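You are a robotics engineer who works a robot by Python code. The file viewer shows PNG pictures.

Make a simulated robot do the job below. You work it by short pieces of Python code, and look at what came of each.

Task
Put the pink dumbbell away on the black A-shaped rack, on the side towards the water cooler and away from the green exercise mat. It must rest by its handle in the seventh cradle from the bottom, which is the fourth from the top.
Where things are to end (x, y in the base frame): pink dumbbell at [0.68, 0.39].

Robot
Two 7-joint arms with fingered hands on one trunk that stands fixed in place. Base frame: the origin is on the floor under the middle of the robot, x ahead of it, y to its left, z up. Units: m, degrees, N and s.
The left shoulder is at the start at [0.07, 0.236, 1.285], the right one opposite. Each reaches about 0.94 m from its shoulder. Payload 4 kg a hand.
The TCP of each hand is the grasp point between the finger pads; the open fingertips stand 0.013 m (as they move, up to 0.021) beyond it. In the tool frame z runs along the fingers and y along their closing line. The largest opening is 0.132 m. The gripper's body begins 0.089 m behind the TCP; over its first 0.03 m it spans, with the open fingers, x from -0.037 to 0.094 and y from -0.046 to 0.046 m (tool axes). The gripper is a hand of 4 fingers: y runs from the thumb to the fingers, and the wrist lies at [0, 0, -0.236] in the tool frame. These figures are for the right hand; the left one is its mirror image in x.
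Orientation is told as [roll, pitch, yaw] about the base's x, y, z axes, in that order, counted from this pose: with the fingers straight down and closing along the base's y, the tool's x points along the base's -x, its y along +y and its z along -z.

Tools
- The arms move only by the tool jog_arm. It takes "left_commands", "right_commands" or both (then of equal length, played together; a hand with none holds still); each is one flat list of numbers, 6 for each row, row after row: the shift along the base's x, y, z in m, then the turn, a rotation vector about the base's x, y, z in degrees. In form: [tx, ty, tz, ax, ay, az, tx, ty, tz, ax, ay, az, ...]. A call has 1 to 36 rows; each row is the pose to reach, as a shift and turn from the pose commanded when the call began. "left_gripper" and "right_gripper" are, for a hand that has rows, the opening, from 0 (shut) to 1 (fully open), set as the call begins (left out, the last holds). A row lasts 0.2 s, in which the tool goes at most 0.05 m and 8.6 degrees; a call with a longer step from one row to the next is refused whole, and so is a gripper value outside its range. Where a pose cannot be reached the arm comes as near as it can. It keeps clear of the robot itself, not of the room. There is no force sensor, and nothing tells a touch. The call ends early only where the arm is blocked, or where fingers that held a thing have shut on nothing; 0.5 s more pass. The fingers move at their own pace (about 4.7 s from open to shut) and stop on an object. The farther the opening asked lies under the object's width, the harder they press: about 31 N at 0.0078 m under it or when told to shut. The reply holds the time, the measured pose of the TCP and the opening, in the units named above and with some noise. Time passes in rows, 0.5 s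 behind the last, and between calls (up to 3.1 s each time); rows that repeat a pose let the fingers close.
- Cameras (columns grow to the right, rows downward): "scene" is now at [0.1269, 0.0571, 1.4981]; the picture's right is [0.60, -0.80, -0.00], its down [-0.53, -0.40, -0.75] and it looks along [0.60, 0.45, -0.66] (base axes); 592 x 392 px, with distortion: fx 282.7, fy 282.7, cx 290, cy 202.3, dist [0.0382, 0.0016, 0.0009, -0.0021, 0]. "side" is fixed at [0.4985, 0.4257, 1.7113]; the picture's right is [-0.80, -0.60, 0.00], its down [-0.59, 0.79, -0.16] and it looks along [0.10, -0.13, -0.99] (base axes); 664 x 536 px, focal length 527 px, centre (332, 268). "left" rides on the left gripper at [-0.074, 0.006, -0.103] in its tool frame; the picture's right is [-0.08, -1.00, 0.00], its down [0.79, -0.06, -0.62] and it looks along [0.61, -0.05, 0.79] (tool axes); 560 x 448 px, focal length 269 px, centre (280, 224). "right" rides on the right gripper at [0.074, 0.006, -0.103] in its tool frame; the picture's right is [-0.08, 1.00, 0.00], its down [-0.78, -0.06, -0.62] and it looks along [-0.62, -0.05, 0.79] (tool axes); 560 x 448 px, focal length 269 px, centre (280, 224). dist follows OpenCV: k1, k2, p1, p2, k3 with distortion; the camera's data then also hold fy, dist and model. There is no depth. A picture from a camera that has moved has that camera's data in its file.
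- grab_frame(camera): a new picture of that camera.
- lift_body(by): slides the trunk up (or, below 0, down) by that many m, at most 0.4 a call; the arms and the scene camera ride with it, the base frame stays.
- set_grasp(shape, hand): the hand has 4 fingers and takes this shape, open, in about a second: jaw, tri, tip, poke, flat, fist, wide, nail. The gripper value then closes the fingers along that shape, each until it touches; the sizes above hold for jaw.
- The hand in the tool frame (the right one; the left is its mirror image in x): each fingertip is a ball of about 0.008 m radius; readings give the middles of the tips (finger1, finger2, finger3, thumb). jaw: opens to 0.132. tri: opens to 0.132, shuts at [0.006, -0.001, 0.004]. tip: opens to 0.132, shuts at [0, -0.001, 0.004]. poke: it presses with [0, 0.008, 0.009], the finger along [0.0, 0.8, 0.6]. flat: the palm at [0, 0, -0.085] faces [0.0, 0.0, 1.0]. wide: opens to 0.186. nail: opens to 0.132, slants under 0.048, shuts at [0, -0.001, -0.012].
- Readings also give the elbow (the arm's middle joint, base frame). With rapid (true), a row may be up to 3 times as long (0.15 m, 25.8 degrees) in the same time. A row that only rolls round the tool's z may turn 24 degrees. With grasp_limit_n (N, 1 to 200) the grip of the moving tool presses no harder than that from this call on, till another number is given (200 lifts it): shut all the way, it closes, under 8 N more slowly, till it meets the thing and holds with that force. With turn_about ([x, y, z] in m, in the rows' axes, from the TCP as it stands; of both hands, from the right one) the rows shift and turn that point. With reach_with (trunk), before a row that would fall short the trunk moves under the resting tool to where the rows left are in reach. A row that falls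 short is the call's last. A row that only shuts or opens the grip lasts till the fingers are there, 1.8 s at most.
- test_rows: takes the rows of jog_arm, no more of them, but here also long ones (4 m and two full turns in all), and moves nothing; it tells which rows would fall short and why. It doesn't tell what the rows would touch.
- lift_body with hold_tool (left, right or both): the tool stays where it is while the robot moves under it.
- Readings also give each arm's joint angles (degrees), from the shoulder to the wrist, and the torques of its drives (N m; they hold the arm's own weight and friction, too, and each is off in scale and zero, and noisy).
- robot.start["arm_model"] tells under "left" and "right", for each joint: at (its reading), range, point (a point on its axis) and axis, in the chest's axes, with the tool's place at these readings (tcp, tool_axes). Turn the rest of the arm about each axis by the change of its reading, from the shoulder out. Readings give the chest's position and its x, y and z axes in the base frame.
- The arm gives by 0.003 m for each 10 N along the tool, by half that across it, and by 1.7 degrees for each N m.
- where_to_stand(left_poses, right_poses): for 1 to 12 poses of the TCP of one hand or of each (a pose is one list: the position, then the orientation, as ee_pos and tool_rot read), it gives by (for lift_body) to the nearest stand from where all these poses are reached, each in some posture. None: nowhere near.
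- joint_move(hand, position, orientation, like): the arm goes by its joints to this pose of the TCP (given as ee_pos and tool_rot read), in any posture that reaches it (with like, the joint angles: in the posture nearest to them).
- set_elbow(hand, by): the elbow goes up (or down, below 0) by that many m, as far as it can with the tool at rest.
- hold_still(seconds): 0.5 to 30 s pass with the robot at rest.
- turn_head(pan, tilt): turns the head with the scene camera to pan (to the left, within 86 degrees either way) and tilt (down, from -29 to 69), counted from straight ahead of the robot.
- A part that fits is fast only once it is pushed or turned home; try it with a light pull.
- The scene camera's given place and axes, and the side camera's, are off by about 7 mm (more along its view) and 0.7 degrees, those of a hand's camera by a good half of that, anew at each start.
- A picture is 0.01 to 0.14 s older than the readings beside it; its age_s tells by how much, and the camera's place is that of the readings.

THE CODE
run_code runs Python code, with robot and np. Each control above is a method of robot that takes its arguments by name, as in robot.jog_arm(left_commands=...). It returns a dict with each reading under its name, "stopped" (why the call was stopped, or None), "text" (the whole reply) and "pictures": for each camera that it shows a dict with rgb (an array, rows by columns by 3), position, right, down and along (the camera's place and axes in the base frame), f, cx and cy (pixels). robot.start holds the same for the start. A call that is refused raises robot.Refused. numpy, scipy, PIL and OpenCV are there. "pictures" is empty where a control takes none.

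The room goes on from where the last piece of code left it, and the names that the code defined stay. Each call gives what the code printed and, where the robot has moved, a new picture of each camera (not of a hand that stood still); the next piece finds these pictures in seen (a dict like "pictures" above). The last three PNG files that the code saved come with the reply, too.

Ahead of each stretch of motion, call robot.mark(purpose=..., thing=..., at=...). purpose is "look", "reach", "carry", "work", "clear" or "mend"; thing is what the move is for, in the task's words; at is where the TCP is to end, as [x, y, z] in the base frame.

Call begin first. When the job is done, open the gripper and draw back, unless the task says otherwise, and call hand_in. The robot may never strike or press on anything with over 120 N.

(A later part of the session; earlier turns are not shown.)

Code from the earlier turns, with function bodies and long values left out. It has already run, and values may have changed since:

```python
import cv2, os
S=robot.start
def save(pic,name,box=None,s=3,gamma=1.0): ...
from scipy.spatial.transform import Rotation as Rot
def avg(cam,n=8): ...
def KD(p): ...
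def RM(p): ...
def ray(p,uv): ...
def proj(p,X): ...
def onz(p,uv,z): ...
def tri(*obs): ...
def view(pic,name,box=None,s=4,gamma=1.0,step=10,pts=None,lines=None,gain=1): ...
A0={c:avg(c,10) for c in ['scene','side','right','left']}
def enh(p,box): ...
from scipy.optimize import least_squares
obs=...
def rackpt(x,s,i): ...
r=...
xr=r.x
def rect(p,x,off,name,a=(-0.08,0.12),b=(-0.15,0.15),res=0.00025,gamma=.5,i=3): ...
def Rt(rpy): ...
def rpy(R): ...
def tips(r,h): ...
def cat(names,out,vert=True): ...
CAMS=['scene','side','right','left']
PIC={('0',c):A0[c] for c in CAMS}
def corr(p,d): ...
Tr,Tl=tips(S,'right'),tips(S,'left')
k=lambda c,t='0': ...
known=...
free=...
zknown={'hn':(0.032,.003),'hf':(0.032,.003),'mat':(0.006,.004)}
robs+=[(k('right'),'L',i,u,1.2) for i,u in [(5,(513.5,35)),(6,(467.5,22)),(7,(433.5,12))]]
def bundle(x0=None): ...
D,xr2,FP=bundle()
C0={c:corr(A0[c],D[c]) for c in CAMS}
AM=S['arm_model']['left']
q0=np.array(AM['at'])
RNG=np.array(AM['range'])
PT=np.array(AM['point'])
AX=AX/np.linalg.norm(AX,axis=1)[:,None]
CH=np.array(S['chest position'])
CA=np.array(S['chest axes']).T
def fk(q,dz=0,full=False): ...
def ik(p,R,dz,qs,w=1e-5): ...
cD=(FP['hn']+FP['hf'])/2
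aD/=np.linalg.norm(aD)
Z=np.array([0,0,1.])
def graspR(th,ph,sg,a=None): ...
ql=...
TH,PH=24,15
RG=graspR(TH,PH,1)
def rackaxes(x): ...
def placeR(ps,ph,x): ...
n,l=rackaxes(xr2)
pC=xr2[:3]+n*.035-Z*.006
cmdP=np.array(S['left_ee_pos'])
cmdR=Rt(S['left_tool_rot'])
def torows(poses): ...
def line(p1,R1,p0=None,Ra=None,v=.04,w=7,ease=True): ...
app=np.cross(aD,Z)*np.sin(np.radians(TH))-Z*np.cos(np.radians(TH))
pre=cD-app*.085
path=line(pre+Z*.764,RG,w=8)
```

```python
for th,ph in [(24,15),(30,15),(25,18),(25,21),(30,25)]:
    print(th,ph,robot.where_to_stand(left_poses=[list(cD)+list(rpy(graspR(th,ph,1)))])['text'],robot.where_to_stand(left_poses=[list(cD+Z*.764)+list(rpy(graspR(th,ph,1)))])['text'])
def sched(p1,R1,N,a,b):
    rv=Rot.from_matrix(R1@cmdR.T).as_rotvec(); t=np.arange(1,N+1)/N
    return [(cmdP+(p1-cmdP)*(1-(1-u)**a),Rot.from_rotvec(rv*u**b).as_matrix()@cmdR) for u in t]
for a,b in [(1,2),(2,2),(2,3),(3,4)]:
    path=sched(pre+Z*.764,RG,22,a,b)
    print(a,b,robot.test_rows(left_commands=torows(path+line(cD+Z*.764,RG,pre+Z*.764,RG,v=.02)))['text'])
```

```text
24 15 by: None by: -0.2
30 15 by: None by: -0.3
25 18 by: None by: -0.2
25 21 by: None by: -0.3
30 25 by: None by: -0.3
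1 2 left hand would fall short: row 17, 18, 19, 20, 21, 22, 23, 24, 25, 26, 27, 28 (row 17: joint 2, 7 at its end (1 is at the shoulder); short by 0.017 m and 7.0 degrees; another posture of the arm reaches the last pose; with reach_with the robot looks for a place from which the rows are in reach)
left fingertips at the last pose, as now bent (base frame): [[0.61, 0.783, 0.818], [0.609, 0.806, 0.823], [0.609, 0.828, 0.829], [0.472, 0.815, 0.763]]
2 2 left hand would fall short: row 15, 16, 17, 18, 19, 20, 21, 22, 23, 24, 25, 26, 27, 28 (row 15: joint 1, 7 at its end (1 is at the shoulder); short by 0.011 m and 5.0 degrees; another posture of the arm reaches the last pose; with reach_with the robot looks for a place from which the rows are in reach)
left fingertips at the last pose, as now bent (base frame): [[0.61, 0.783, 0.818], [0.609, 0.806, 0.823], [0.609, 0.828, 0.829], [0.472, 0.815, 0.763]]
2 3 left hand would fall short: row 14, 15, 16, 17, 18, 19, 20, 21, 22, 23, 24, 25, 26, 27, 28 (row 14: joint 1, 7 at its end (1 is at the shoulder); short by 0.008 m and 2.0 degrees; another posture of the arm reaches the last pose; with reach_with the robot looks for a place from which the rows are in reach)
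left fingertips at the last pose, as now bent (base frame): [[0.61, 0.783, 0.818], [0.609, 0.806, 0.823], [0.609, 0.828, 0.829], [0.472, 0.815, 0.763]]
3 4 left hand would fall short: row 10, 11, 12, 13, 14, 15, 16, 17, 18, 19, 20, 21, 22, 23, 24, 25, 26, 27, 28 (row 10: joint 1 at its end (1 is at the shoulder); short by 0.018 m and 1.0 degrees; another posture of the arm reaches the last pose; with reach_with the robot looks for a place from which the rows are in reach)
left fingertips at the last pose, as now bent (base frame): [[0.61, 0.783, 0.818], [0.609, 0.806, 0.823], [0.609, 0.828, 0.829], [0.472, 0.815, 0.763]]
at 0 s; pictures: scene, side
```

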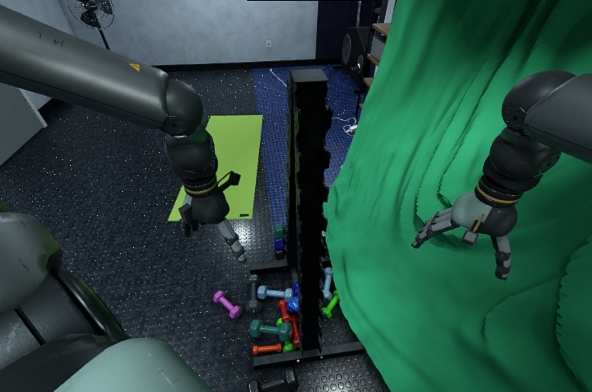

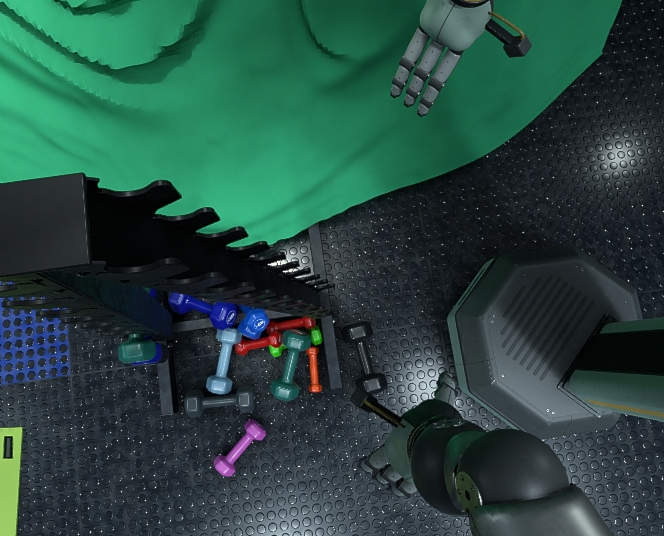

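```python
def bez(ctrl,R1,N,b=1,Ra=None):
    Ra=cmdR if Ra is None else Ra
    rv=Rot.from_matrix(R1@Ra.T).as_rotvec(); out=[]
    for u in np.arange(1,N+1)/N:
        u=.5*u+.5*(3*u*u-2*u**3)
        c=[np.array(x,float) for x in ctrl]
        while len(c)>1: c=[(1-u)*x+u*y for x,y in zip(c,c[1:])]
        out.append((c[0],Rot.from_rotvec(rv*u**b).as_matrix()@Ra))
    return out
for mid in [(.36,.45,.75),(.45,.45,.8),(.3,.6,.8),(.25,.7,.95)]:
  for b in (1,2):
    path=bez([cmdP,mid,pre+Z*.764],RG,22,b)
    print(mid,b,robot.test_rows(left_commands=torows(path+line(cD+Z*.764,RG,pre+Z*.764,RG,v=.02)))['text'].split('\n')[0][-230:])
qg,e=ik(cD,RG,-.764,np.array([45,45,0,20,0,-50,-40.]));print(qg,e)
for q3 in (-40,-20,0,20):
    qp,e=ik(pre,RG,-.764,np.array([45,55,q3,50,0,-50,-40.]));print(qp.round(),e,fk(qp,-.764,True)[2][3])
qp,e=ik(pre,RG,-.764,np.array([45,55,0,50,0,-50,-40.]))
for u in np.linspace(0,1,9):
    p,R,J=fk(q0+(qp-q0)*u,0,True); print(p,rpy(R).round(),J[3],J[5])
```

```text
(0.36, 0.45, 0.75) 1 5, 26, 27, 28 (row 11: joint 2, 7 at its end (1 is at the shoulder); short by 0.006 m and 2.0 degrees; another posture of the arm reaches the last pose; with reach_with the robot looks for a place from which the rows are in reach)
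(0.36, 0.45, 0.75) 2 5, 26, 27, 28 (row 15: joint 2, 7 at its end (1 is at the shoulder); short by 0.008 m and 3.0 degrees; another posture of the arm reaches the last pose; with reach_with the robot looks for a place from which the rows are in reach)
(0.45, 0.45, 0.8) 1 5, 26, 27, 28 (row 12: joint 2, 7 at its end (1 is at the shoulder); short by 0.025 m and 6.0 degrees; another posture of the arm reaches the last pose; with reach_with the robot looks for a place from which the rows are in reach)
(0.45, 0.45, 0.8) 2 5, 26, 27, 28 (row 15: joint 2, 7 at its end (1 is at the shoulder); short by 0.006 m and 2.0 degrees; another posture of the arm reaches the last pose; with reach_with the robot looks for a place from which the rows are in reach)
(0.3, 0.6, 0.8) 1 5, 26, 27, 28 (row 10: joint 2, 7 at its end (1 is at the shoulder); short by 0.012 m and 3.0 degrees; another posture of the arm reaches the last pose; with reach_with the robot looks for a place from which the rows are in reach)
(0.3, 0.6, 0.8) 2 26, 27, 28 (row 16: joint 1, 2, 7 at its end (1 is at the shoulder); short by 0.025 m and 7.0 degrees; another posture of the arm reaches the last pose; with reach_with the robot looks for a place from which the rows are in reach)
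(0.25, 0.7, 0.95) 1 25, 26, 27, 28 (row 8: joint 2, 7 at its end (1 is at the shoulder); short by 0.009 m and 2.0 degrees; another posture of the arm reaches the last pose; with reach_with the robot looks for a place from which the rows are in reach)
(0.25, 0.7, 0.95) 2 26, 27, 28 (row 16: joint 1, 2, 7 at its end (1 is at the shoulder); short by 0.007 m and 3.0 degrees; another posture of the arm reaches the last pose; with reach_with the robot looks for a place from which the rows are in reach)
[ 42.079   48.8354  24.0124  13.3422 -30.4754 -40.8005 -22.5763] 6.206761740732552e-06
[ 26.  59.  15.  39. -58. -36.  19.] 6.2301888757636464e-06 [0.1717 0.5371 0.3775]
[ 30.  36.  56.  52. -28. -72. -37.] 6.975911327757194e-06 [0.2183 0.4616 0.3   ]
[ 31.  34.  57.  54. -21. -74. -45.] 2.9747985134633536e-06 [0.2262 0.4533 0.2971]
[ 32.  34.  57.  54. -19. -74. -47.] 2.366561779624594e-06 [0.2283 0.4512 0.2966]
[0.3513 0.4318 1.0127] [ 0. -0.  0.] [0.1226 0.5229 1.4752] [0.3508 0.4316 1.249 ]
[0.5084 0.4388 1.0829] [-12. -25.  20.] [0.1054 0.5539 1.4227] [0.3991 0.4503 1.2921]
[0.6151 0.4862 1.2015] [-42. -36.  57.] [0.0968 0.5742 1.3644] [0.4261 0.4873 1.3433]
[0.6532 0.5828 1.3184] [-72. -22.  93.] [0.0977 0.5829 1.3031] [0.4299 0.5439 1.3852]
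[0.6295 0.7135 1.3797] [-85.   7. 115.] [0.1085 0.5798 1.2422] [0.4157 0.615  1.4003]
[0.5721 0.8419 1.3502] [-82.  40. 136.] [0.1284 0.5648 1.1847] [0.3941 0.6885 1.3759]
[0.5172 0.9226 1.2292] [ -39.   64. -171.] [0.1562 0.5382 1.1337] [0.3788 0.7482 1.3083]
[0.4929 0.9177 1.0515] [  17.   47. -106.] [0.1897 0.5007 1.0918] [0.3817 0.7762 1.2047]
[0.5064 0.8124 0.8737] [ 25.  14. -88.] [0.2262 0.4533 1.0611] [0.4095 0.7578 1.0822]
at 0 s; pictures: scene, side
```

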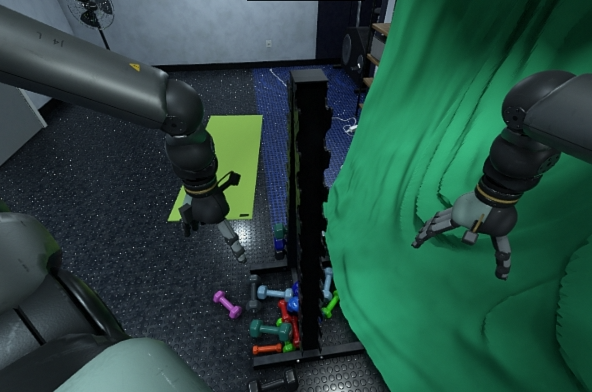

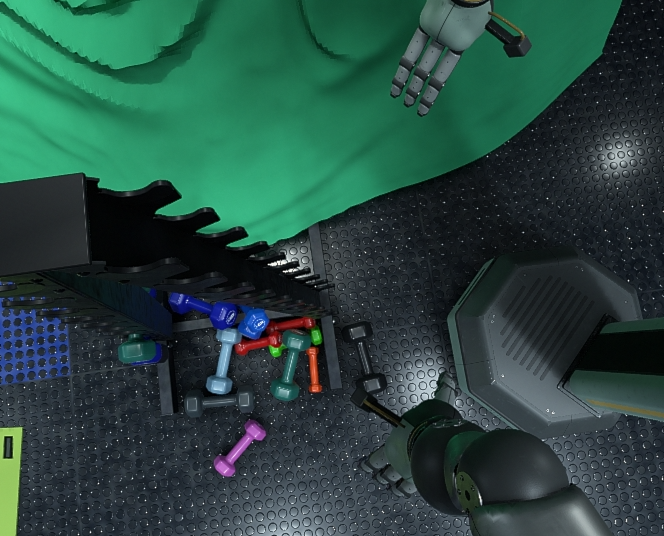

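```python
TH,PH=24,16
RG=graspR(TH,PH,1); e1=rpy(RG); e1[2]+=360
def path1(mid,N=35,a=1):
    out=[]
    for t in np.arange(1,N+1)/N:
        u=(.5*t+.5*(3*t*t-2*t**3))**a
        p=(1-u)**2*cmdP+2*u*(1-u)*np.array(mid)+u*u*(pre+Z*.764)
        # tilt of the finger axis and the roll about it are blended apart
        zf=RG[:,2]; ax=np.cross(-Z,zf); ang=np.arcsin(np.linalg.norm(ax)); ax/=np.linalg.norm(ax)
        Tf=Rot.from_rotvec(ax*ang).as_matrix(); yaw=rpy(Tf.T@RG)[2]%360
        out.append((p,Rot.from_rotvec(ax*ang*u).as_matrix()@Rt([0,0,yaw*t])))
    return out
for mid in [(cmdP+pre+Z*.764)/2,(.40,.55,.85),(.36,.45,.75)]:
  for a in (1,1.5):
    path=path1(mid,35,a)
    print(mid,a,robot.test_rows(left_commands=torows(path+[(cD+Z*.764,RG)]))['text'].split('\n')[0][-260:])
```

```text
[0.4305 0.6228 0.9422] 1 6, 27, 28, 29, 30, 31, 32, 33, 34, 35, 36 (row 24: joint 2, 7 at its end (1 is at the shoulder); short by 0.004 m and 126.0 degrees; another posture of the arm reaches the last pose; with reach_with the robot looks for a place from which the rows are in reach)
[0.4305 0.6228 0.9422] 1.5 6, 27, 28, 29, 30, 31, 32, 33, 34, 35, 36 (row 24: joint 2, 7 at its end (1 is at the shoulder); short by 0.006 m and 134.0 degrees; another posture of the arm reaches the last pose; with reach_with the robot looks for a place from which the rows are in reach)
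(0.4, 0.55, 0.85) 1 6, 27, 28, 29, 30, 31, 32, 33, 34, 35, 36 (row 24: joint 2, 7 at its end (1 is at the shoulder); short by 0.005 m and 128.0 degrees; another posture of the arm reaches the last pose; with reach_with the robot looks for a place from which the rows are in reach)
(0.4, 0.55, 0.85) 1.5 6, 27, 28, 29, 30, 31, 32, 33, 34, 35, 36 (row 24: joint 2, 7 at its end (1 is at the shoulder); short by 0.007 m and 134.0 degrees; another posture of the arm reaches the last pose; with reach_with the robot looks for a place from which the rows are in reach)
(0.36, 0.45, 0.75) 1 27, 28, 29, 30, 31, 32, 33, 34, 35, 36 (row 24: joint 1, 2, 7 at its end (1 is at the shoulder); short by 0.006 m and 129.0 degrees; another posture of the arm reaches the last pose; with reach_with the robot looks for a place from which the rows are in reach)
(0.36, 0.45, 0.75) 1.5 6, 27, 28, 29, 30, 31, 32, 33, 34, 35, 36 (row 24: joint 2, 7 at its end (1 is at the shoulder); short by 0.007 m and 132.0 degrees; another posture of the arm reaches the last pose; with reach_with the robot looks for a place from which the rows are in reach)
at 0 s; pictures: scene, side
```

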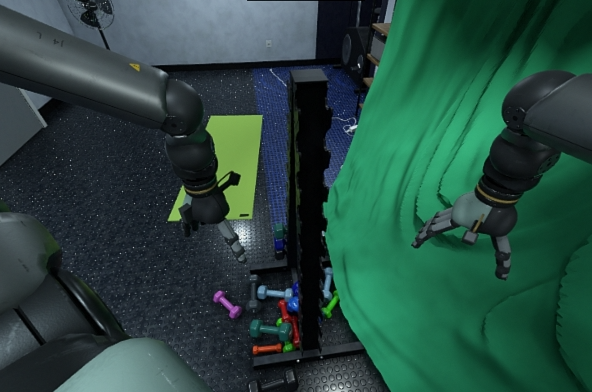

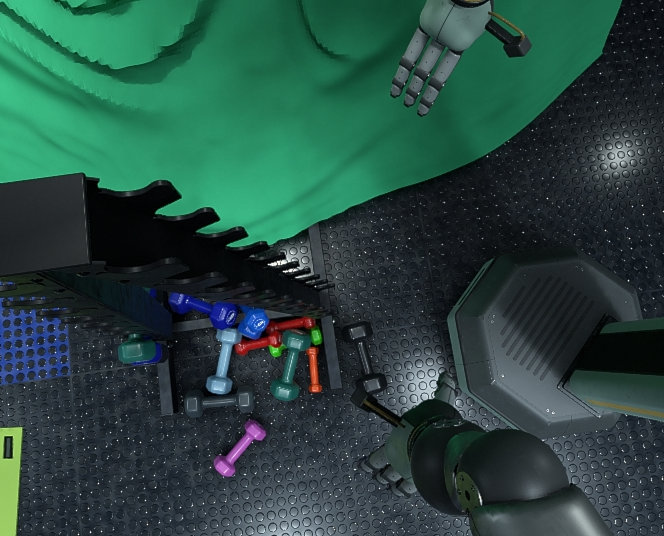

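```python
def torows(poses):
    out=[];prev=np.zeros(3)
    for p,R in poses:
        v=Rot.from_matrix(R@cmdR.T).as_rotvec(degrees=True); a=np.linalg.norm(v)
        if a>1e-6:
            v2=v/a*(a-360)
            if np.linalg.norm(v2-prev)<np.linalg.norm(v-prev): v=v2
        prev=v; out+=[float(x) for x in np.concatenate([p-cmdP,v])]
    return out
for mid in [(cmdP+pre+Z*.764)/2,(.40,.55,.85),(.36,.45,.75)]:
  for a in (1,1.5):
    path=path1(mid,35,a)
    print(mid,a,robot.test_rows(left_commands=torows(path+[(cD+Z*.764,RG)]))['text'][-560:])
```

```text
[0.4305 0.6228 0.9422] 1 every row is in reach
left fingertips at the last pose, as now bent (base frame): [[0.61, 0.783, 0.817], [0.609, 0.806, 0.823], [0.608, 0.828, 0.829], [0.472, 0.815, 0.763]]
[0.4305 0.6228 0.9422] 1.5 every row is in reach
left fingertips at the last pose, as now bent (base frame): [[0.61, 0.783, 0.817], [0.609, 0.806, 0.823], [0.608, 0.828, 0.829], [0.472, 0.815, 0.763]]
(0.4, 0.55, 0.85) 1 every row is in reach
left fingertips at the last pose, as now bent (base frame): [[0.61, 0.783, 0.817], [0.609, 0.806, 0.823], [0.608, 0.828, 0.829], [0.472, 0.815, 0.763]]
(0.4, 0.55, 0.85) 1.5 every row is in reach
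left fingertips at the last pose, as now bent (base frame): [[0.61, 0.783, 0.817], [0.609, 0.806, 0.823], [0.608, 0.828, 0.829], [0.472, 0.815, 0.763]]
(0.36, 0.45, 0.75) 1 every row is in reach
left fingertips at the last pose, as now bent (base frame): [[0.61, 0.783, 0.817], [0.609, 0.806, 0.823], [0.608, 0.828, 0.829], [0.472, 0.815, 0.763]]
(0.36, 0.45, 0.75) 1.5 every row is in reach
left fingertips at the last pose, as now bent (base frame): [[0.61, 0.783, 0.817], [0.609, 0.806, 0.823], [0.608, 0.828, 0.829], [0.472, 0.815, 0.763]]
at 0 s; pictures: scene, side
```

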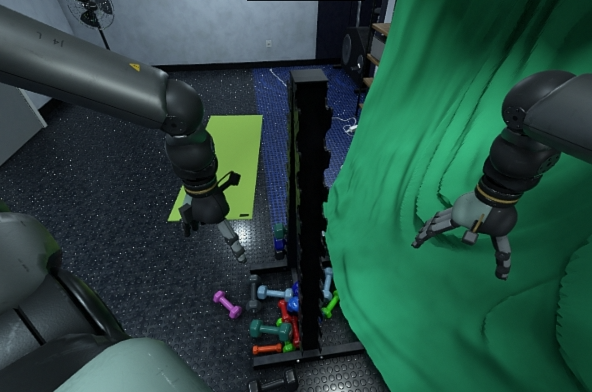

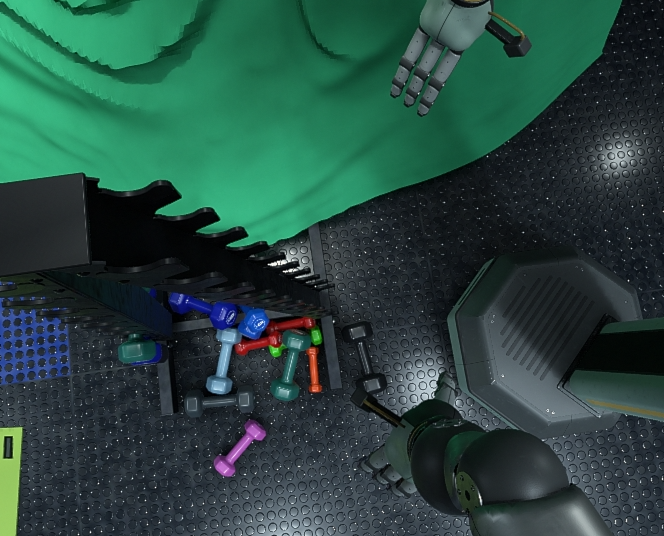

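```python
def go(poses,**kw):
    global cmdP,cmdR,last
    last=robot.jog_arm(left_commands=torows(poses),**kw)
    cmdP,cmdR=np.array(poses[-1][0]),poses[-1][1]
    show(last); return last
def show(r):
    print('stopped',r['stopped'],'|',r['text'].split('clock')[0][:400])
    for k_ in ['clock','left_ee_pos','left_tool_rot','left_gripper_width','left_fingertips','left_joint angles','left_joint torques','left_elbow','right_ee_pos','trunk travel left (down, up)']: print(' ',k_,r[k_])
    print('  cmd',cmdP,rpy(cmdR))
robot.mark(purpose='reach',thing='pink dumbbell',at=[float(v) for v in cD])
go(path1((cmdP+pre+Z*.764)/2,34,1),left_gripper=0.45)
```

```text
stopped None | 
  clock 8.0
  left_ee_pos [0.5065, 0.8115, 0.8754]
  left_tool_rot [24.8, 14.5, -87.4]
  left_gripper_width 0.0587
  left_fingertips [[-0.0225, 0.0366, 0.0055], [-0.0001, 0.0362, 0.005], [0.0232, 0.0373, 0.0046], [-0.0005, -0.0401, 0.0034]]
  left_joint angles [22.9, 66.5, -3.8, 44.9, -57.6, -21.6, 35.8]
  left_joint torques [10.58, 24.8, 6.64, 3.54, 0.69, 0.17, -0.12]
  left_elbow [0.1529, 0.555, 1.1664]
  right_ee_pos [0.6154, 0.0035, 1.0315]
  trunk travel left (down, up) [-0.764, 0.176]
  cmd [0.5064 0.8124 0.8737] [ 24.8522  14.5845 -87.3438]
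at 8 s; pictures: scene, left, side
```

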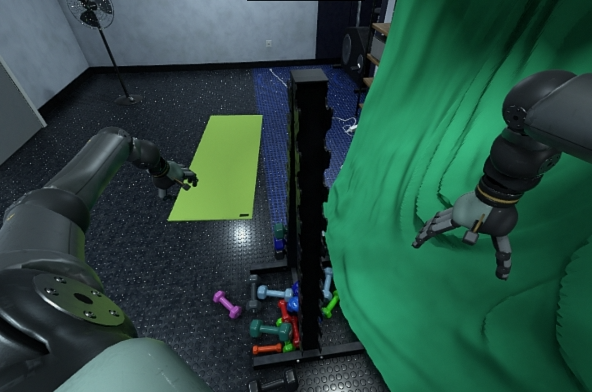

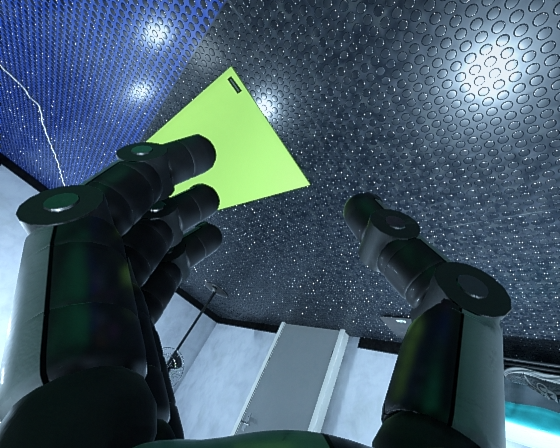

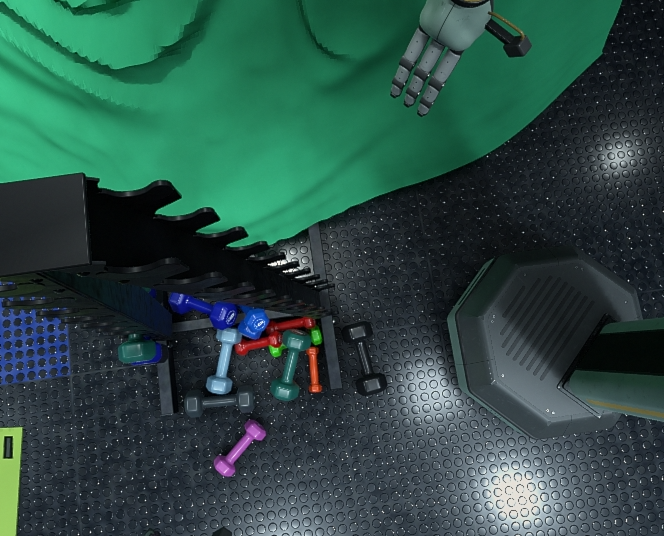

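```python
def snap(tag,cams=CAMS,n=8):
    for c in cams: PIC[(tag,c)]=avg(c,n)
    rs=[robot.grab_frame(camera='left') for i in range(n)]
    ST[tag]={k_:np.mean([r[k_] for r in rs],0) for k_ in rs[0] if k_.startswith(('left_','right_','chest')) and 'shape' not in k_}
ST={}
snap('1')
last=robot.lift_body(by=-0.38); cmdP=cmdP-Z*.38; show(last)
snap('2')
```

```text
stopped None | 
  clock 13.4
  left_ee_pos [0.5063, 0.8103, 0.4951]
  left_tool_rot [24.8, 14.5, -87.4]
  left_gripper_width 0.0587
  left_fingertips [[-0.0225, 0.0366, 0.0055], [-0.0001, 0.0362, 0.005], [0.0232, 0.0373, 0.0046], [-0.0005, -0.0401, 0.0034]]
  left_joint angles [22.9, 66.0, -2.5, 44.8, -57.9, -22.6, 35.0]
  left_joint torques [10.56, 25.0, 6.46, 3.37, 0.89, 0.34, -0.13]
  left_elbow [0.1541, 0.5524, 0.7843]
  right_ee_pos [0.6143, 0.004, 0.6529]
  trunk travel left (down, up) [-0.384, 0.556]
  cmd [0.5064 0.8124 0.4937] [ 24.8522  14.5845 -87.3438]
at 13 s; pictures: scene, right, left, side
```

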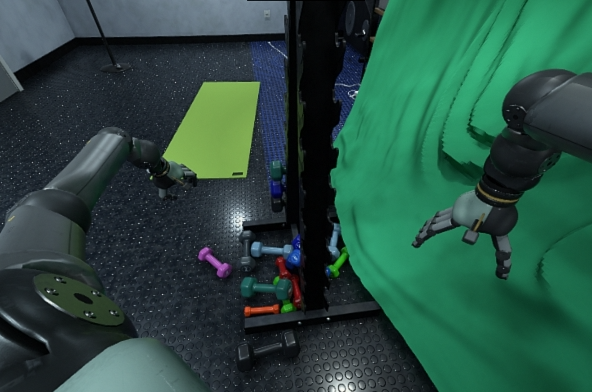

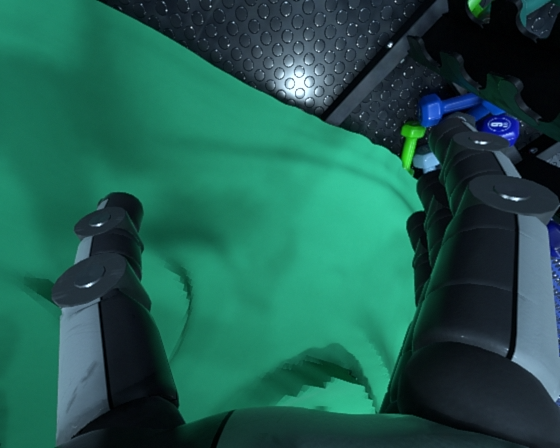

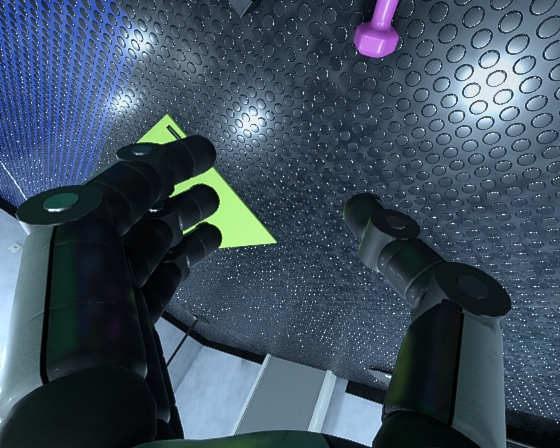

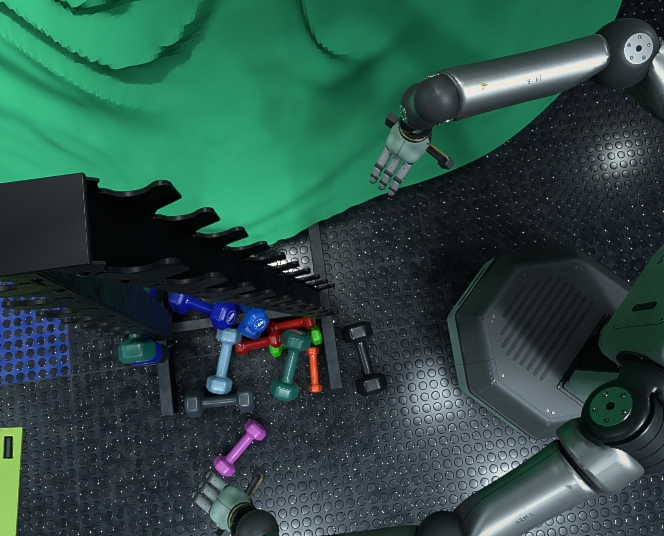

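```python
last=robot.lift_body(by=-0.383); cmdP=cmdP-Z*.383; show(last)
snap('3')
p=corr(PIC[('3','left')],D['left'])
view(p,'a.png',None,2.5,0.7,step=20,pts=proj(p,[FP['hn'],cD,FP['hf']]))
```

```text
stopped None | 
  clock 18.8
  left_ee_pos [0.5039, 0.8103, 0.1125]
  left_tool_rot [24.8, 14.5, -87.4]
  left_gripper_width 0.0587
  left_fingertips [[-0.0225, 0.0366, 0.0055], [-0.0001, 0.0362, 0.005], [0.0232, 0.0373, 0.0046], [-0.0005, -0.0401, 0.0034]]
  left_joint angles [23.3, 65.7, -2.3, 44.2, -57.7, -22.9, 34.2]
  left_joint torques [10.48, 24.7, 6.5, 3.72, 0.84, 0.32, -0.02]
  left_elbow [0.1574, 0.5552, 0.4003]
  right_ee_pos [0.6139, 0.0032, 0.2681]
  trunk travel left (down, up) [-0.001, 0.939]
  cmd [0.5064 0.8124 0.1107] [ 24.8522  14.5845 -87.3438]
at 19 s; pictures: scene, right, left, side, a.png
```

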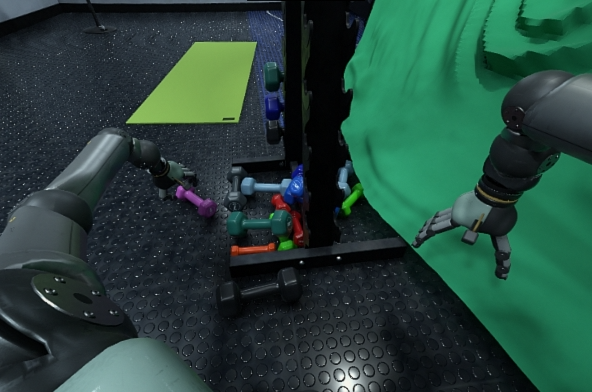

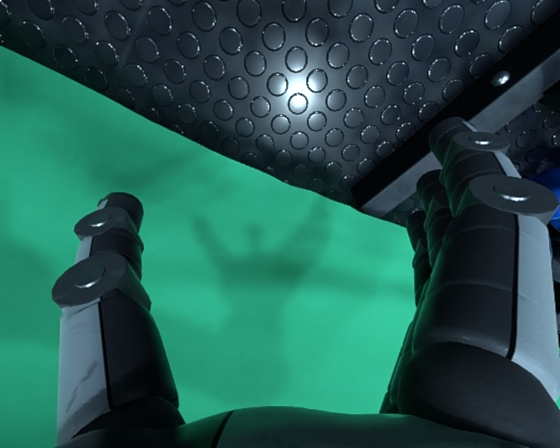

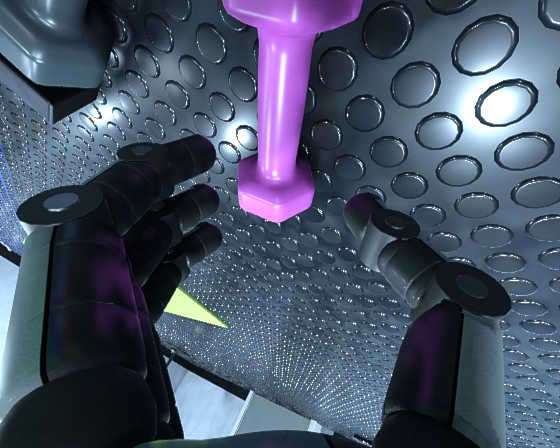

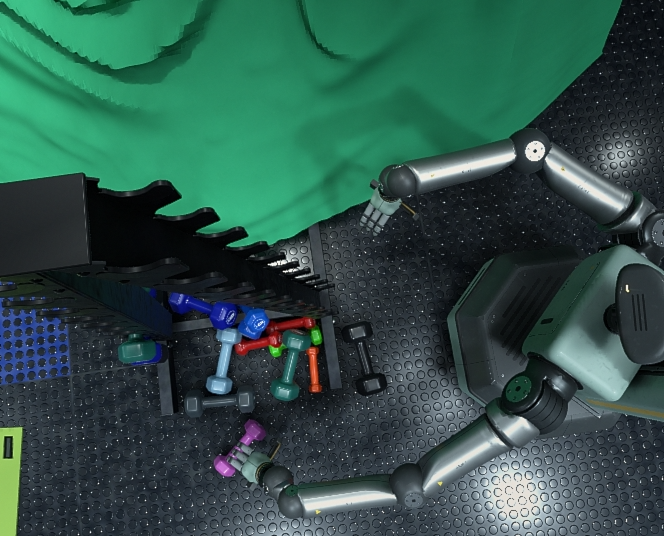

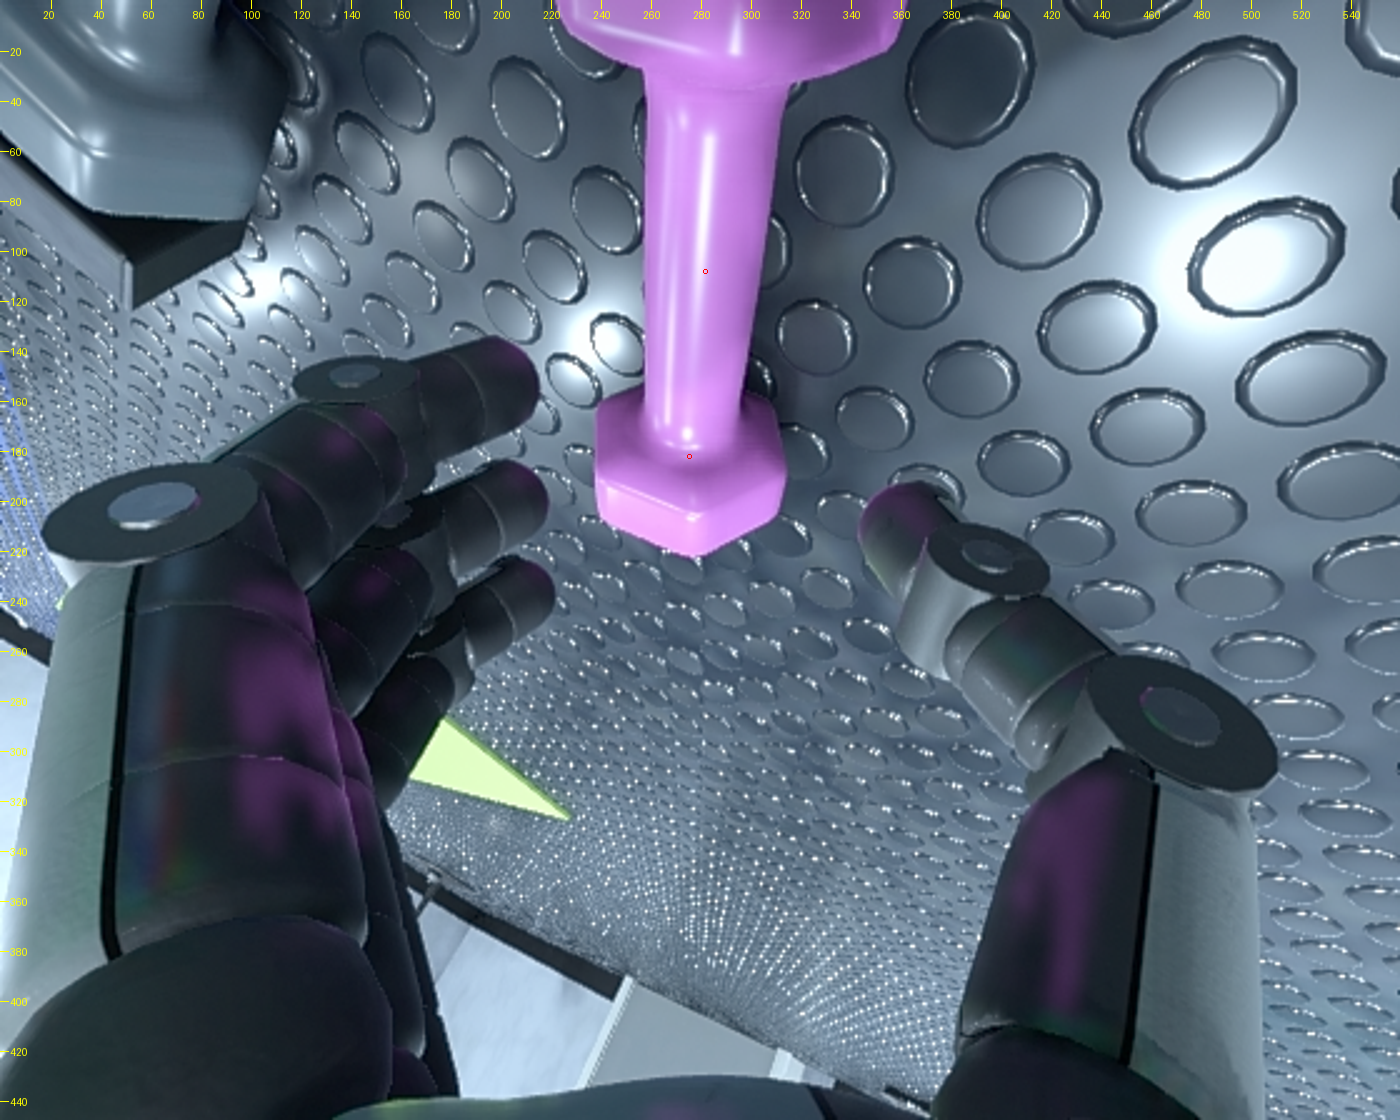

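```python
from scipy.spatial import ConvexHull
def toolcam(tag):
    p=corr(PIC[(tag,'left')],D['left']); R=Rt(ST[tag]['left_tool_rot']); q=dict(p)
    q['position']=R.T@(p['position']-ST[tag]['left_ee_pos'])
    for a in ('right','down','along'): q[a]=R.T@p[a]
    return q
tc=toolcam('3')
def onx(p,uv,x):
    d=ray(p,uv); return p['position']+d*(x-p['position'][0])/d[0]
print('f pip',onx(tc,(60,202),-.034),'dip',onx(tc,(141,149.5),-.033),'edge',onx(tc,(17,212),-.033),onx(tc,(116,153),-.032))
print('t pip',onx(tc,(471,286),-.012),'dip',onx(tc,(394,222),-.011),'edge',onx(tc,(510,303),-.011),onx(tc,(418,228),-.010))
print(proj(tc,ST['3']['left_fingertips']))
def pink(p):
    im=np.array(p['rgb'],float); return (np.minimum(im[...,0],im[...,2])-im[...,1])
def contour(p,thr=22,excl=None):
    m=cv2.resize(pink(p),None,fx=4,fy=4,interpolation=cv2.INTER_LINEAR)>thr
    m&=cv2.resize(np.array(p['rgb'][...,0],float),None,fx=4,fy=4,interpolation=cv2.INTER_LINEAR)>75
    cs,_=cv2.findContours(m.astype(np.uint8),cv2.RETR_EXTERNAL,cv2.CHAIN_APPROX_NONE)
    c=np.vstack([c[:,0] for c in cs if cv2.contourArea(c)>16*40]); c=(c+.5)/4-.5
    H,W=p['rgb'].shape[:2]; c=c[(c[:,0]>1)&(c[:,1]>1)&(c[:,0]<W-2)&(c[:,1]<H-2)]
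    if excl: c=c[~excl(c[:,0],c[:,1])]
    return c[::max(1,len(c)//150)]
def parts(g):
    rh_,s0,r0,s1,Rh,s2,s3,r3=g; a=np.arange(24)*np.pi/12; h=np.radians(np.add.outer(np.arange(6)*60,[-2,2]).ravel())
    ring=lambda s,r,a:np.c_[np.full(len(a),s),r*np.cos(a),r*np.sin(a)]
    head=np.vstack([ring(s0,r0,a),ring(s1,Rh,h),ring(s2,Rh,h),ring(s3,r3,a)])
    return [np.vstack([ring(-s1,rh_,a),ring(s1,rh_,a)]),head,head*[-1,1,1]]
def hulls(p,c,R,g):
    out=[]
    for X in parts(g):
        u=proj(p,c+X@R.T); out.append((u,ConvexHull(u)))
    return out
def sdist(p,c,R,g,pts):
    return np.min([np.max(pts@h.equations[:,:2].T+h.equations[:,2],1) for u,h in hulls(p,c,R,g)],0)
def outl(p,c,R,g): return [u[np.r_[h.vertices,h.vertices[0]]] for u,h in hulls(p,c,R,g)]
keys=[('3','left'),('2','left'),('1','side'),('1','scene'),('2','scene')]
CC={a:corr(PIC[a],D[a[1]]) for a in keys}; CT={a:contour(PIC[a]) for a in keys}
g0=np.array([.0145,.048,.017,.057,.035,.08,.09,.02])
def f(x):
    g=x[3:11]; c=np.array([x[0],x[1],g[4]*np.cos(np.radians(28))]); R=Rot.from_euler('z',x[2]).as_matrix()
    off=x[11:].reshape(-1,2)
    return np.concatenate([sdist(CC[a],c,R,g,CT[a]+o) for a,o in zip(keys,off)]+[(g-g0)/.005,off.ravel()*3])
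r=least_squares(f,np.r_[cD[:2],np.arctan2(aD[1],aD[0]),g0,np.zeros(10)],loss='soft_l1',x_scale=np.r_[[.001]*2,.01,[.001]*8,[1]*10])
x=r.x; G=x[3:11]; cF=np.array([x[0],x[1],G[4]*np.cos(np.radians(28))]); RF=Rot.from_euler('z',x[2]).as_matrix()
print(cF,np.degrees(x[2]),G,x[11:],np.sqrt(np.mean(r.fun**2)))
view(CC[keys[0]],'a.png',(200,0,380,240),5,1,step=20,lines=outl(CC[keys[0]],cF,RF,G))
view(CC[keys[2]],'b.png',(195,405,285,490),10,1,lines=outl(CC[keys[2]],cF,RF,G))
print(ST['3']['left_ee_pos'],ST['3']['chest position'])
```

```text
Traceback (most recent call last):
  File "code18", line 8, in <module>
    tc=toolcam('3')
  File "code18", line 4, in toolcam
    p=corr(PIC[(tag,'left')],D['left']); R=Rt(ST[tag]['left_tool_rot']); q=dict(p)
                                              ~~~~~~~^^^^^^^^^^^^^^^^^
KeyError: 'left_tool_rot'
at 19 s; pictures: none, as the robot has not moved
```

```python
g_=robot.grab_frame(camera='left'); print(g_.keys(),g_['text'],[robot.grab_frame(camera='left')['pictures']['left']['position'] for i in range(3)])
def snap(tag,cams=CAMS,n=8):
    for c in cams: PIC[(tag,c)]=avg(c,n)
    ST[tag]=last
ST['3']=last
tc=toolcam('3'); print(tc['position'])
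def onx(p,uv,x):
    d=ray(p,uv); return p['position']+d*(x-p['position'][0])/d[0]
print('f pip',onx(tc,(60,202),-.034),'dip',onx(tc,(141,149.5),-.033),'edge',onx(tc,(17,212),-.033),onx(tc,(116,153),-.032))
print('t pip',onx(tc,(471,286),-.012),'dip',onx(tc,(394,222),-.011),'edge',onx(tc,(510,303),-.011),onx(tc,(418,228),-.010))
print(proj(tc,ST['3']['left_fingertips']))
def pink(p):
    im=np.array(p['rgb'],float); return (np.minimum(im[...,0],im[...,2])-im[...,1])
def contour(p,thr=22,excl=None):
    m=cv2.resize(pink(p),None,fx=4,fy=4,interpolation=cv2.INTER_LINEAR)>thr
    m&=cv2.resize(np.array(p['rgb'][...,0],float),None,fx=4,fy=4,interpolation=cv2.INTER_LINEAR)>75
    cs,_=cv2.findContours(m.astype(np.uint8),cv2.RETR_EXTERNAL,cv2.CHAIN_APPROX_NONE)
    c=np.vstack([c[:,0] for c in cs if cv2.contourArea(c)>16*40]); c=(c+.5)/4-.5
    H,W=p['rgb'].shape[:2]; c=c[(c[:,0]>1)&(c[:,1]>1)&(c[:,0]<W-2)&(c[:,1]<H-2)]
    if excl: c=c[~excl(c[:,0],c[:,1])]
    return c[::max(1,len(c)//150)]
def parts(g):
    rh_,s0,r0,s1,Rh,s2,s3,r3=g; a=np.arange(24)*np.pi/12; h=np.radians(np.add.outer(np.arange(6)*60,[-2,2]).ravel())
    ring=lambda s,r,a:np.c_[np.full(len(a),s),r*np.cos(a),r*np.sin(a)]
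    head=np.vstack([ring(s0,r0,a),ring(s1,Rh,h),ring(s2,Rh,h),ring(s3,r3,a)])
    return [np.vstack([ring(-s1,rh_,a),ring(s1,rh_,a)]),head,head*[-1,1,1]]
def hulls(p,c,R,g):
    out=[]
    for X in parts(g):
        u=proj(p,c+X@R.T); out.append((u,ConvexHull(u)))
    return out
def sdist(p,c,R,g,pts):
    return np.min([np.max(pts@h.equations[:,:2].T+h.equations[:,2],1) for u,h in hulls(p,c,R,g)],0)
def outl(p,c,R,g): return [u[np.r_[h.vertices,h.vertices[0]]] for u,h in hulls(p,c,R,g)]
keys=[('3','left'),('2','left'),('1','side'),('1','scene'),('2','scene')]
CC={a:corr(PIC[a],D[a[1]]) for a in keys}; CT={a:contour(PIC[a]) for a in keys}
g0=np.array([.0145,.048,.017,.057,.035,.08,.09,.02])
def f(x):
    g=x[3:11]; c=np.array([x[0],x[1],g[4]*np.cos(np.radians(28))]); R=Rot.from_euler('z',x[2]).as_matrix()
    off=x[11:].reshape(-1,2)
    return np.concatenate([sdist(CC[a],c,R,g,CT[a]+o) for a,o in zip(keys,off)]+[(g-g0)/.005,off.ravel()*3])
r=least_squares(f,np.r_[cD[:2],np.arctan2(aD[1],aD[0]),g0,np.zeros(10)],loss='soft_l1',x_scale=np.r_[[.001]*2,.01,[.001]*8,[1]*10])
x=r.x; G=x[3:11]; cF=np.array([x[0],x[1],G[4]*np.cos(np.radians(28))]); RF=Rot.from_euler('z',x[2]).as_matrix()
print(cF,np.degrees(x[2]),G,x[11:],np.sqrt(np.mean(r.fun**2)))
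view(CC[keys[0]],'a.png',(200,0,380,240),5,1,step=20,lines=outl(CC[keys[0]],cF,RF,G))
view(CC[keys[2]],'b.png',(195,405,285,490),10,1,lines=outl(CC[keys[2]],cF,RF,G))
print(ST['3']['left_ee_pos'],ST['3']['chest position'])
```

```text
dict_keys(['stopped', 'text', 'taken', 'pictures']) taken [array([0.4706, 0.7127, 0.1875]), array([0.4706, 0.7127, 0.1875]), array([0.4706, 0.7127, 0.1875])]
[-0.0723  0.006  -0.1026]
f pip [-0.034   0.0542 -0.0505] dip [-0.033   0.0493 -0.017 ] edge [-0.033   0.0618 -0.0539] [-0.032   0.0569 -0.0189]
t pip [-0.012  -0.0563 -0.0507] dip [-0.011  -0.0436 -0.0192] edge [-0.011  -0.0658 -0.0555] [-0.01   -0.053  -0.0209]
[[199.1863 153.8995]
 [205.0166 198.9069]
 [207.0481 236.3281]
 [363.8569 209.9168]]
[0.5411 0.8128 0.0313] 86.37880170149724 [0.0152 0.0532 0.0233 0.0601 0.0355 0.0775 0.087  0.0203] [ 1.7751 -1.7206 -0.4162 -0.9198 -0.2567 -0.1192  0.3632  0.1713  0.6936  0.6006] 1.0139550588221389
[0.5039, 0.8103, 0.1125] [0.0012, 0.0016, 0.5241]
at 19 s; pictures: a.png, b.png
```

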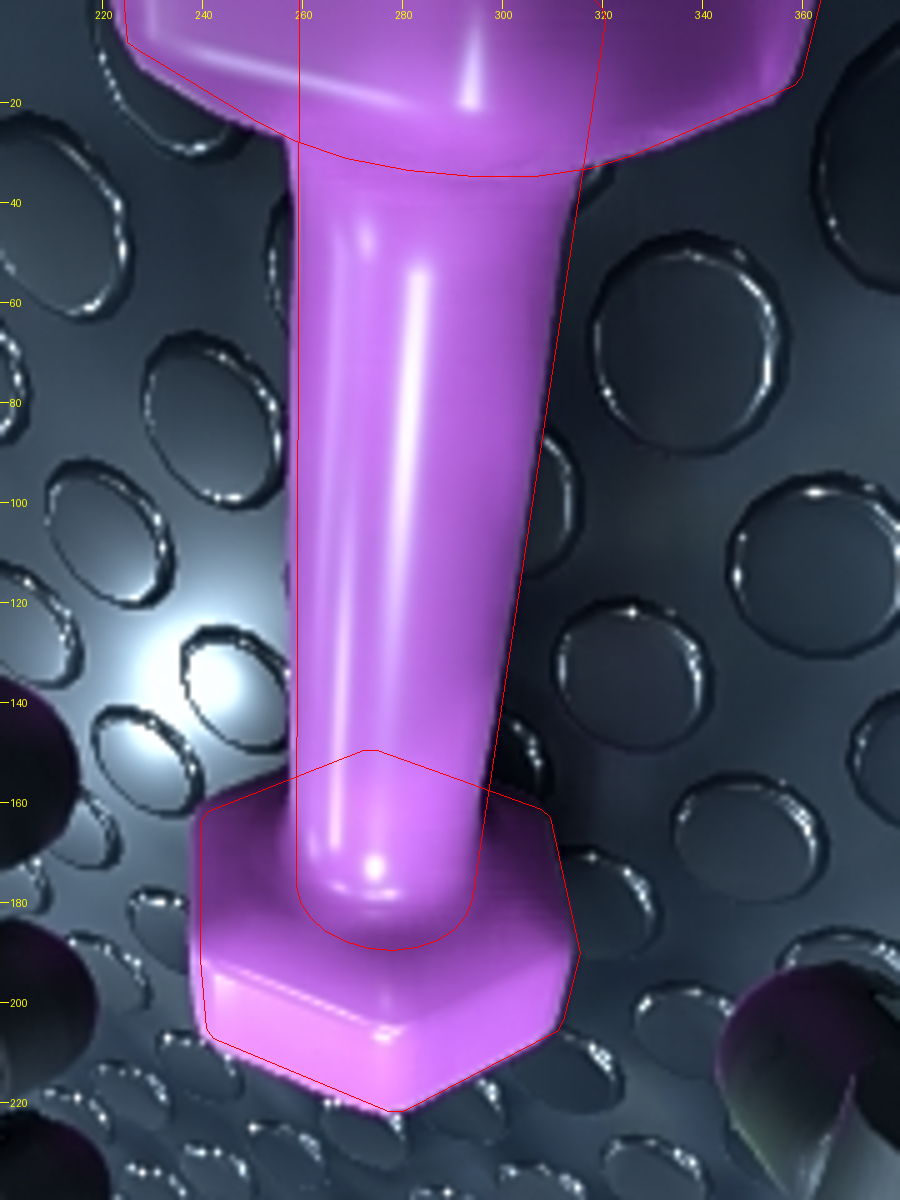

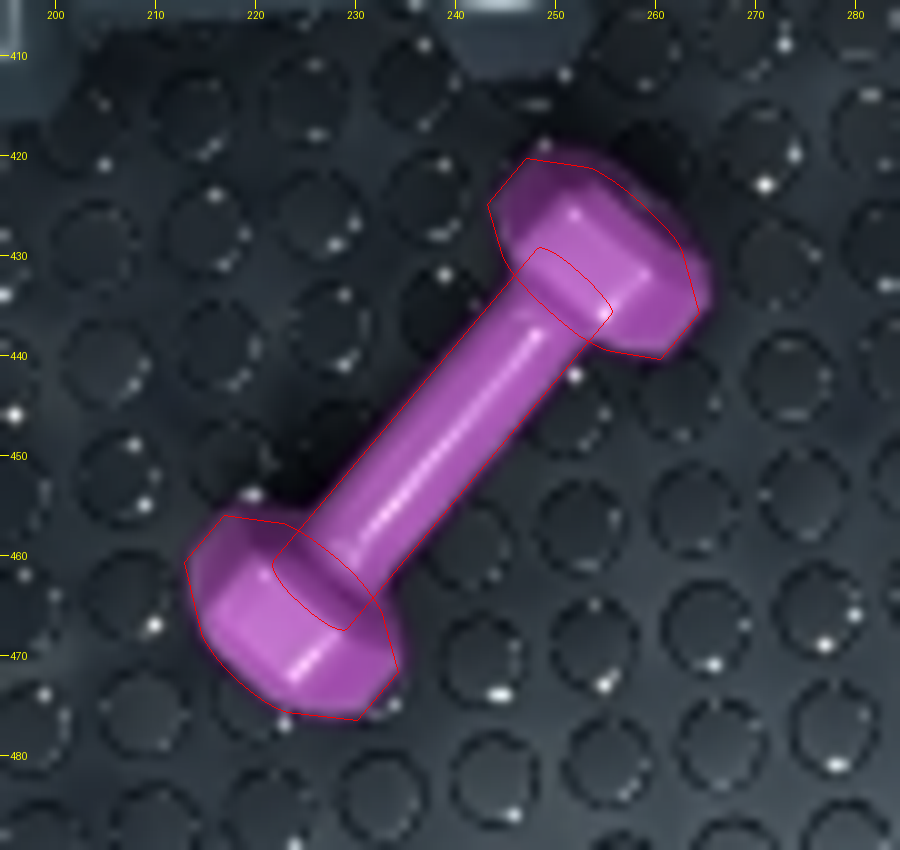

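```python
cmdP=np.array([0.5041,0.8103,0.1126])
cD=np.array([0.5414,0.8122,0.0313]); aD=RF[:,0]; RG=graspR(TH,PH,1)
pG=cD+RG@np.array([0,.001,.002])
path=line(pG,RG,v=.013)
t=robot.test_rows(left_commands=torows(path))['text']; print(pG,len(path),t)
if t.startswith('every'):
    robot.mark(purpose='reach',thing='pink dumbbell',at=[float(v) for v in pG])
    go(path,left_gripper=0.365); snap('4')
    p=corr(PIC[('4','left')],D['left']); view(p,'a.png',None,2.2,0.7,step=20,lines=outl(p,cD,RF,G))
```

```text
[0.5431 0.8126 0.03  ] 9 every row is in reach
left fingertips at the last pose, as now bent (base frame): [[0.582, 0.79, 0.034], [0.58, 0.813, 0.04], [0.579, 0.835, 0.046], [0.511, 0.817, 0.01]]
stopped None | 
  clock 21.1
  left_ee_pos [0.5432, 0.813, 0.0296]
  left_tool_rot [24.9, 14.6, -87.1]
  left_gripper_width 0.0492
  left_fingertips [[-0.0232, 0.0321, 0.005], [-0.0006, 0.0317, 0.0053], [0.0234, 0.0323, 0.0051], [-0.0001, -0.0336, 0.0028]]
  left_joint angles [47.2, 50.3, 14.7, 6.7, -30.7, -34.9, -19.5]
  left_joint torques [13.14, 17.82, 1.84, 8.57, -0.08, 0.86, 0.04]
  left_elbow [0.2482, 0.5075, 0.3976]
  right_ee_pos [0.6139, 0.003, 0.2677]
  trunk travel left (down, up) [-0.001, 0.939]
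  cmd [0.5431 0.8126 0.03  ] [ 24.8522  14.5845 -86.9689]
at 21 s; pictures: scene, left, side, a.png
```

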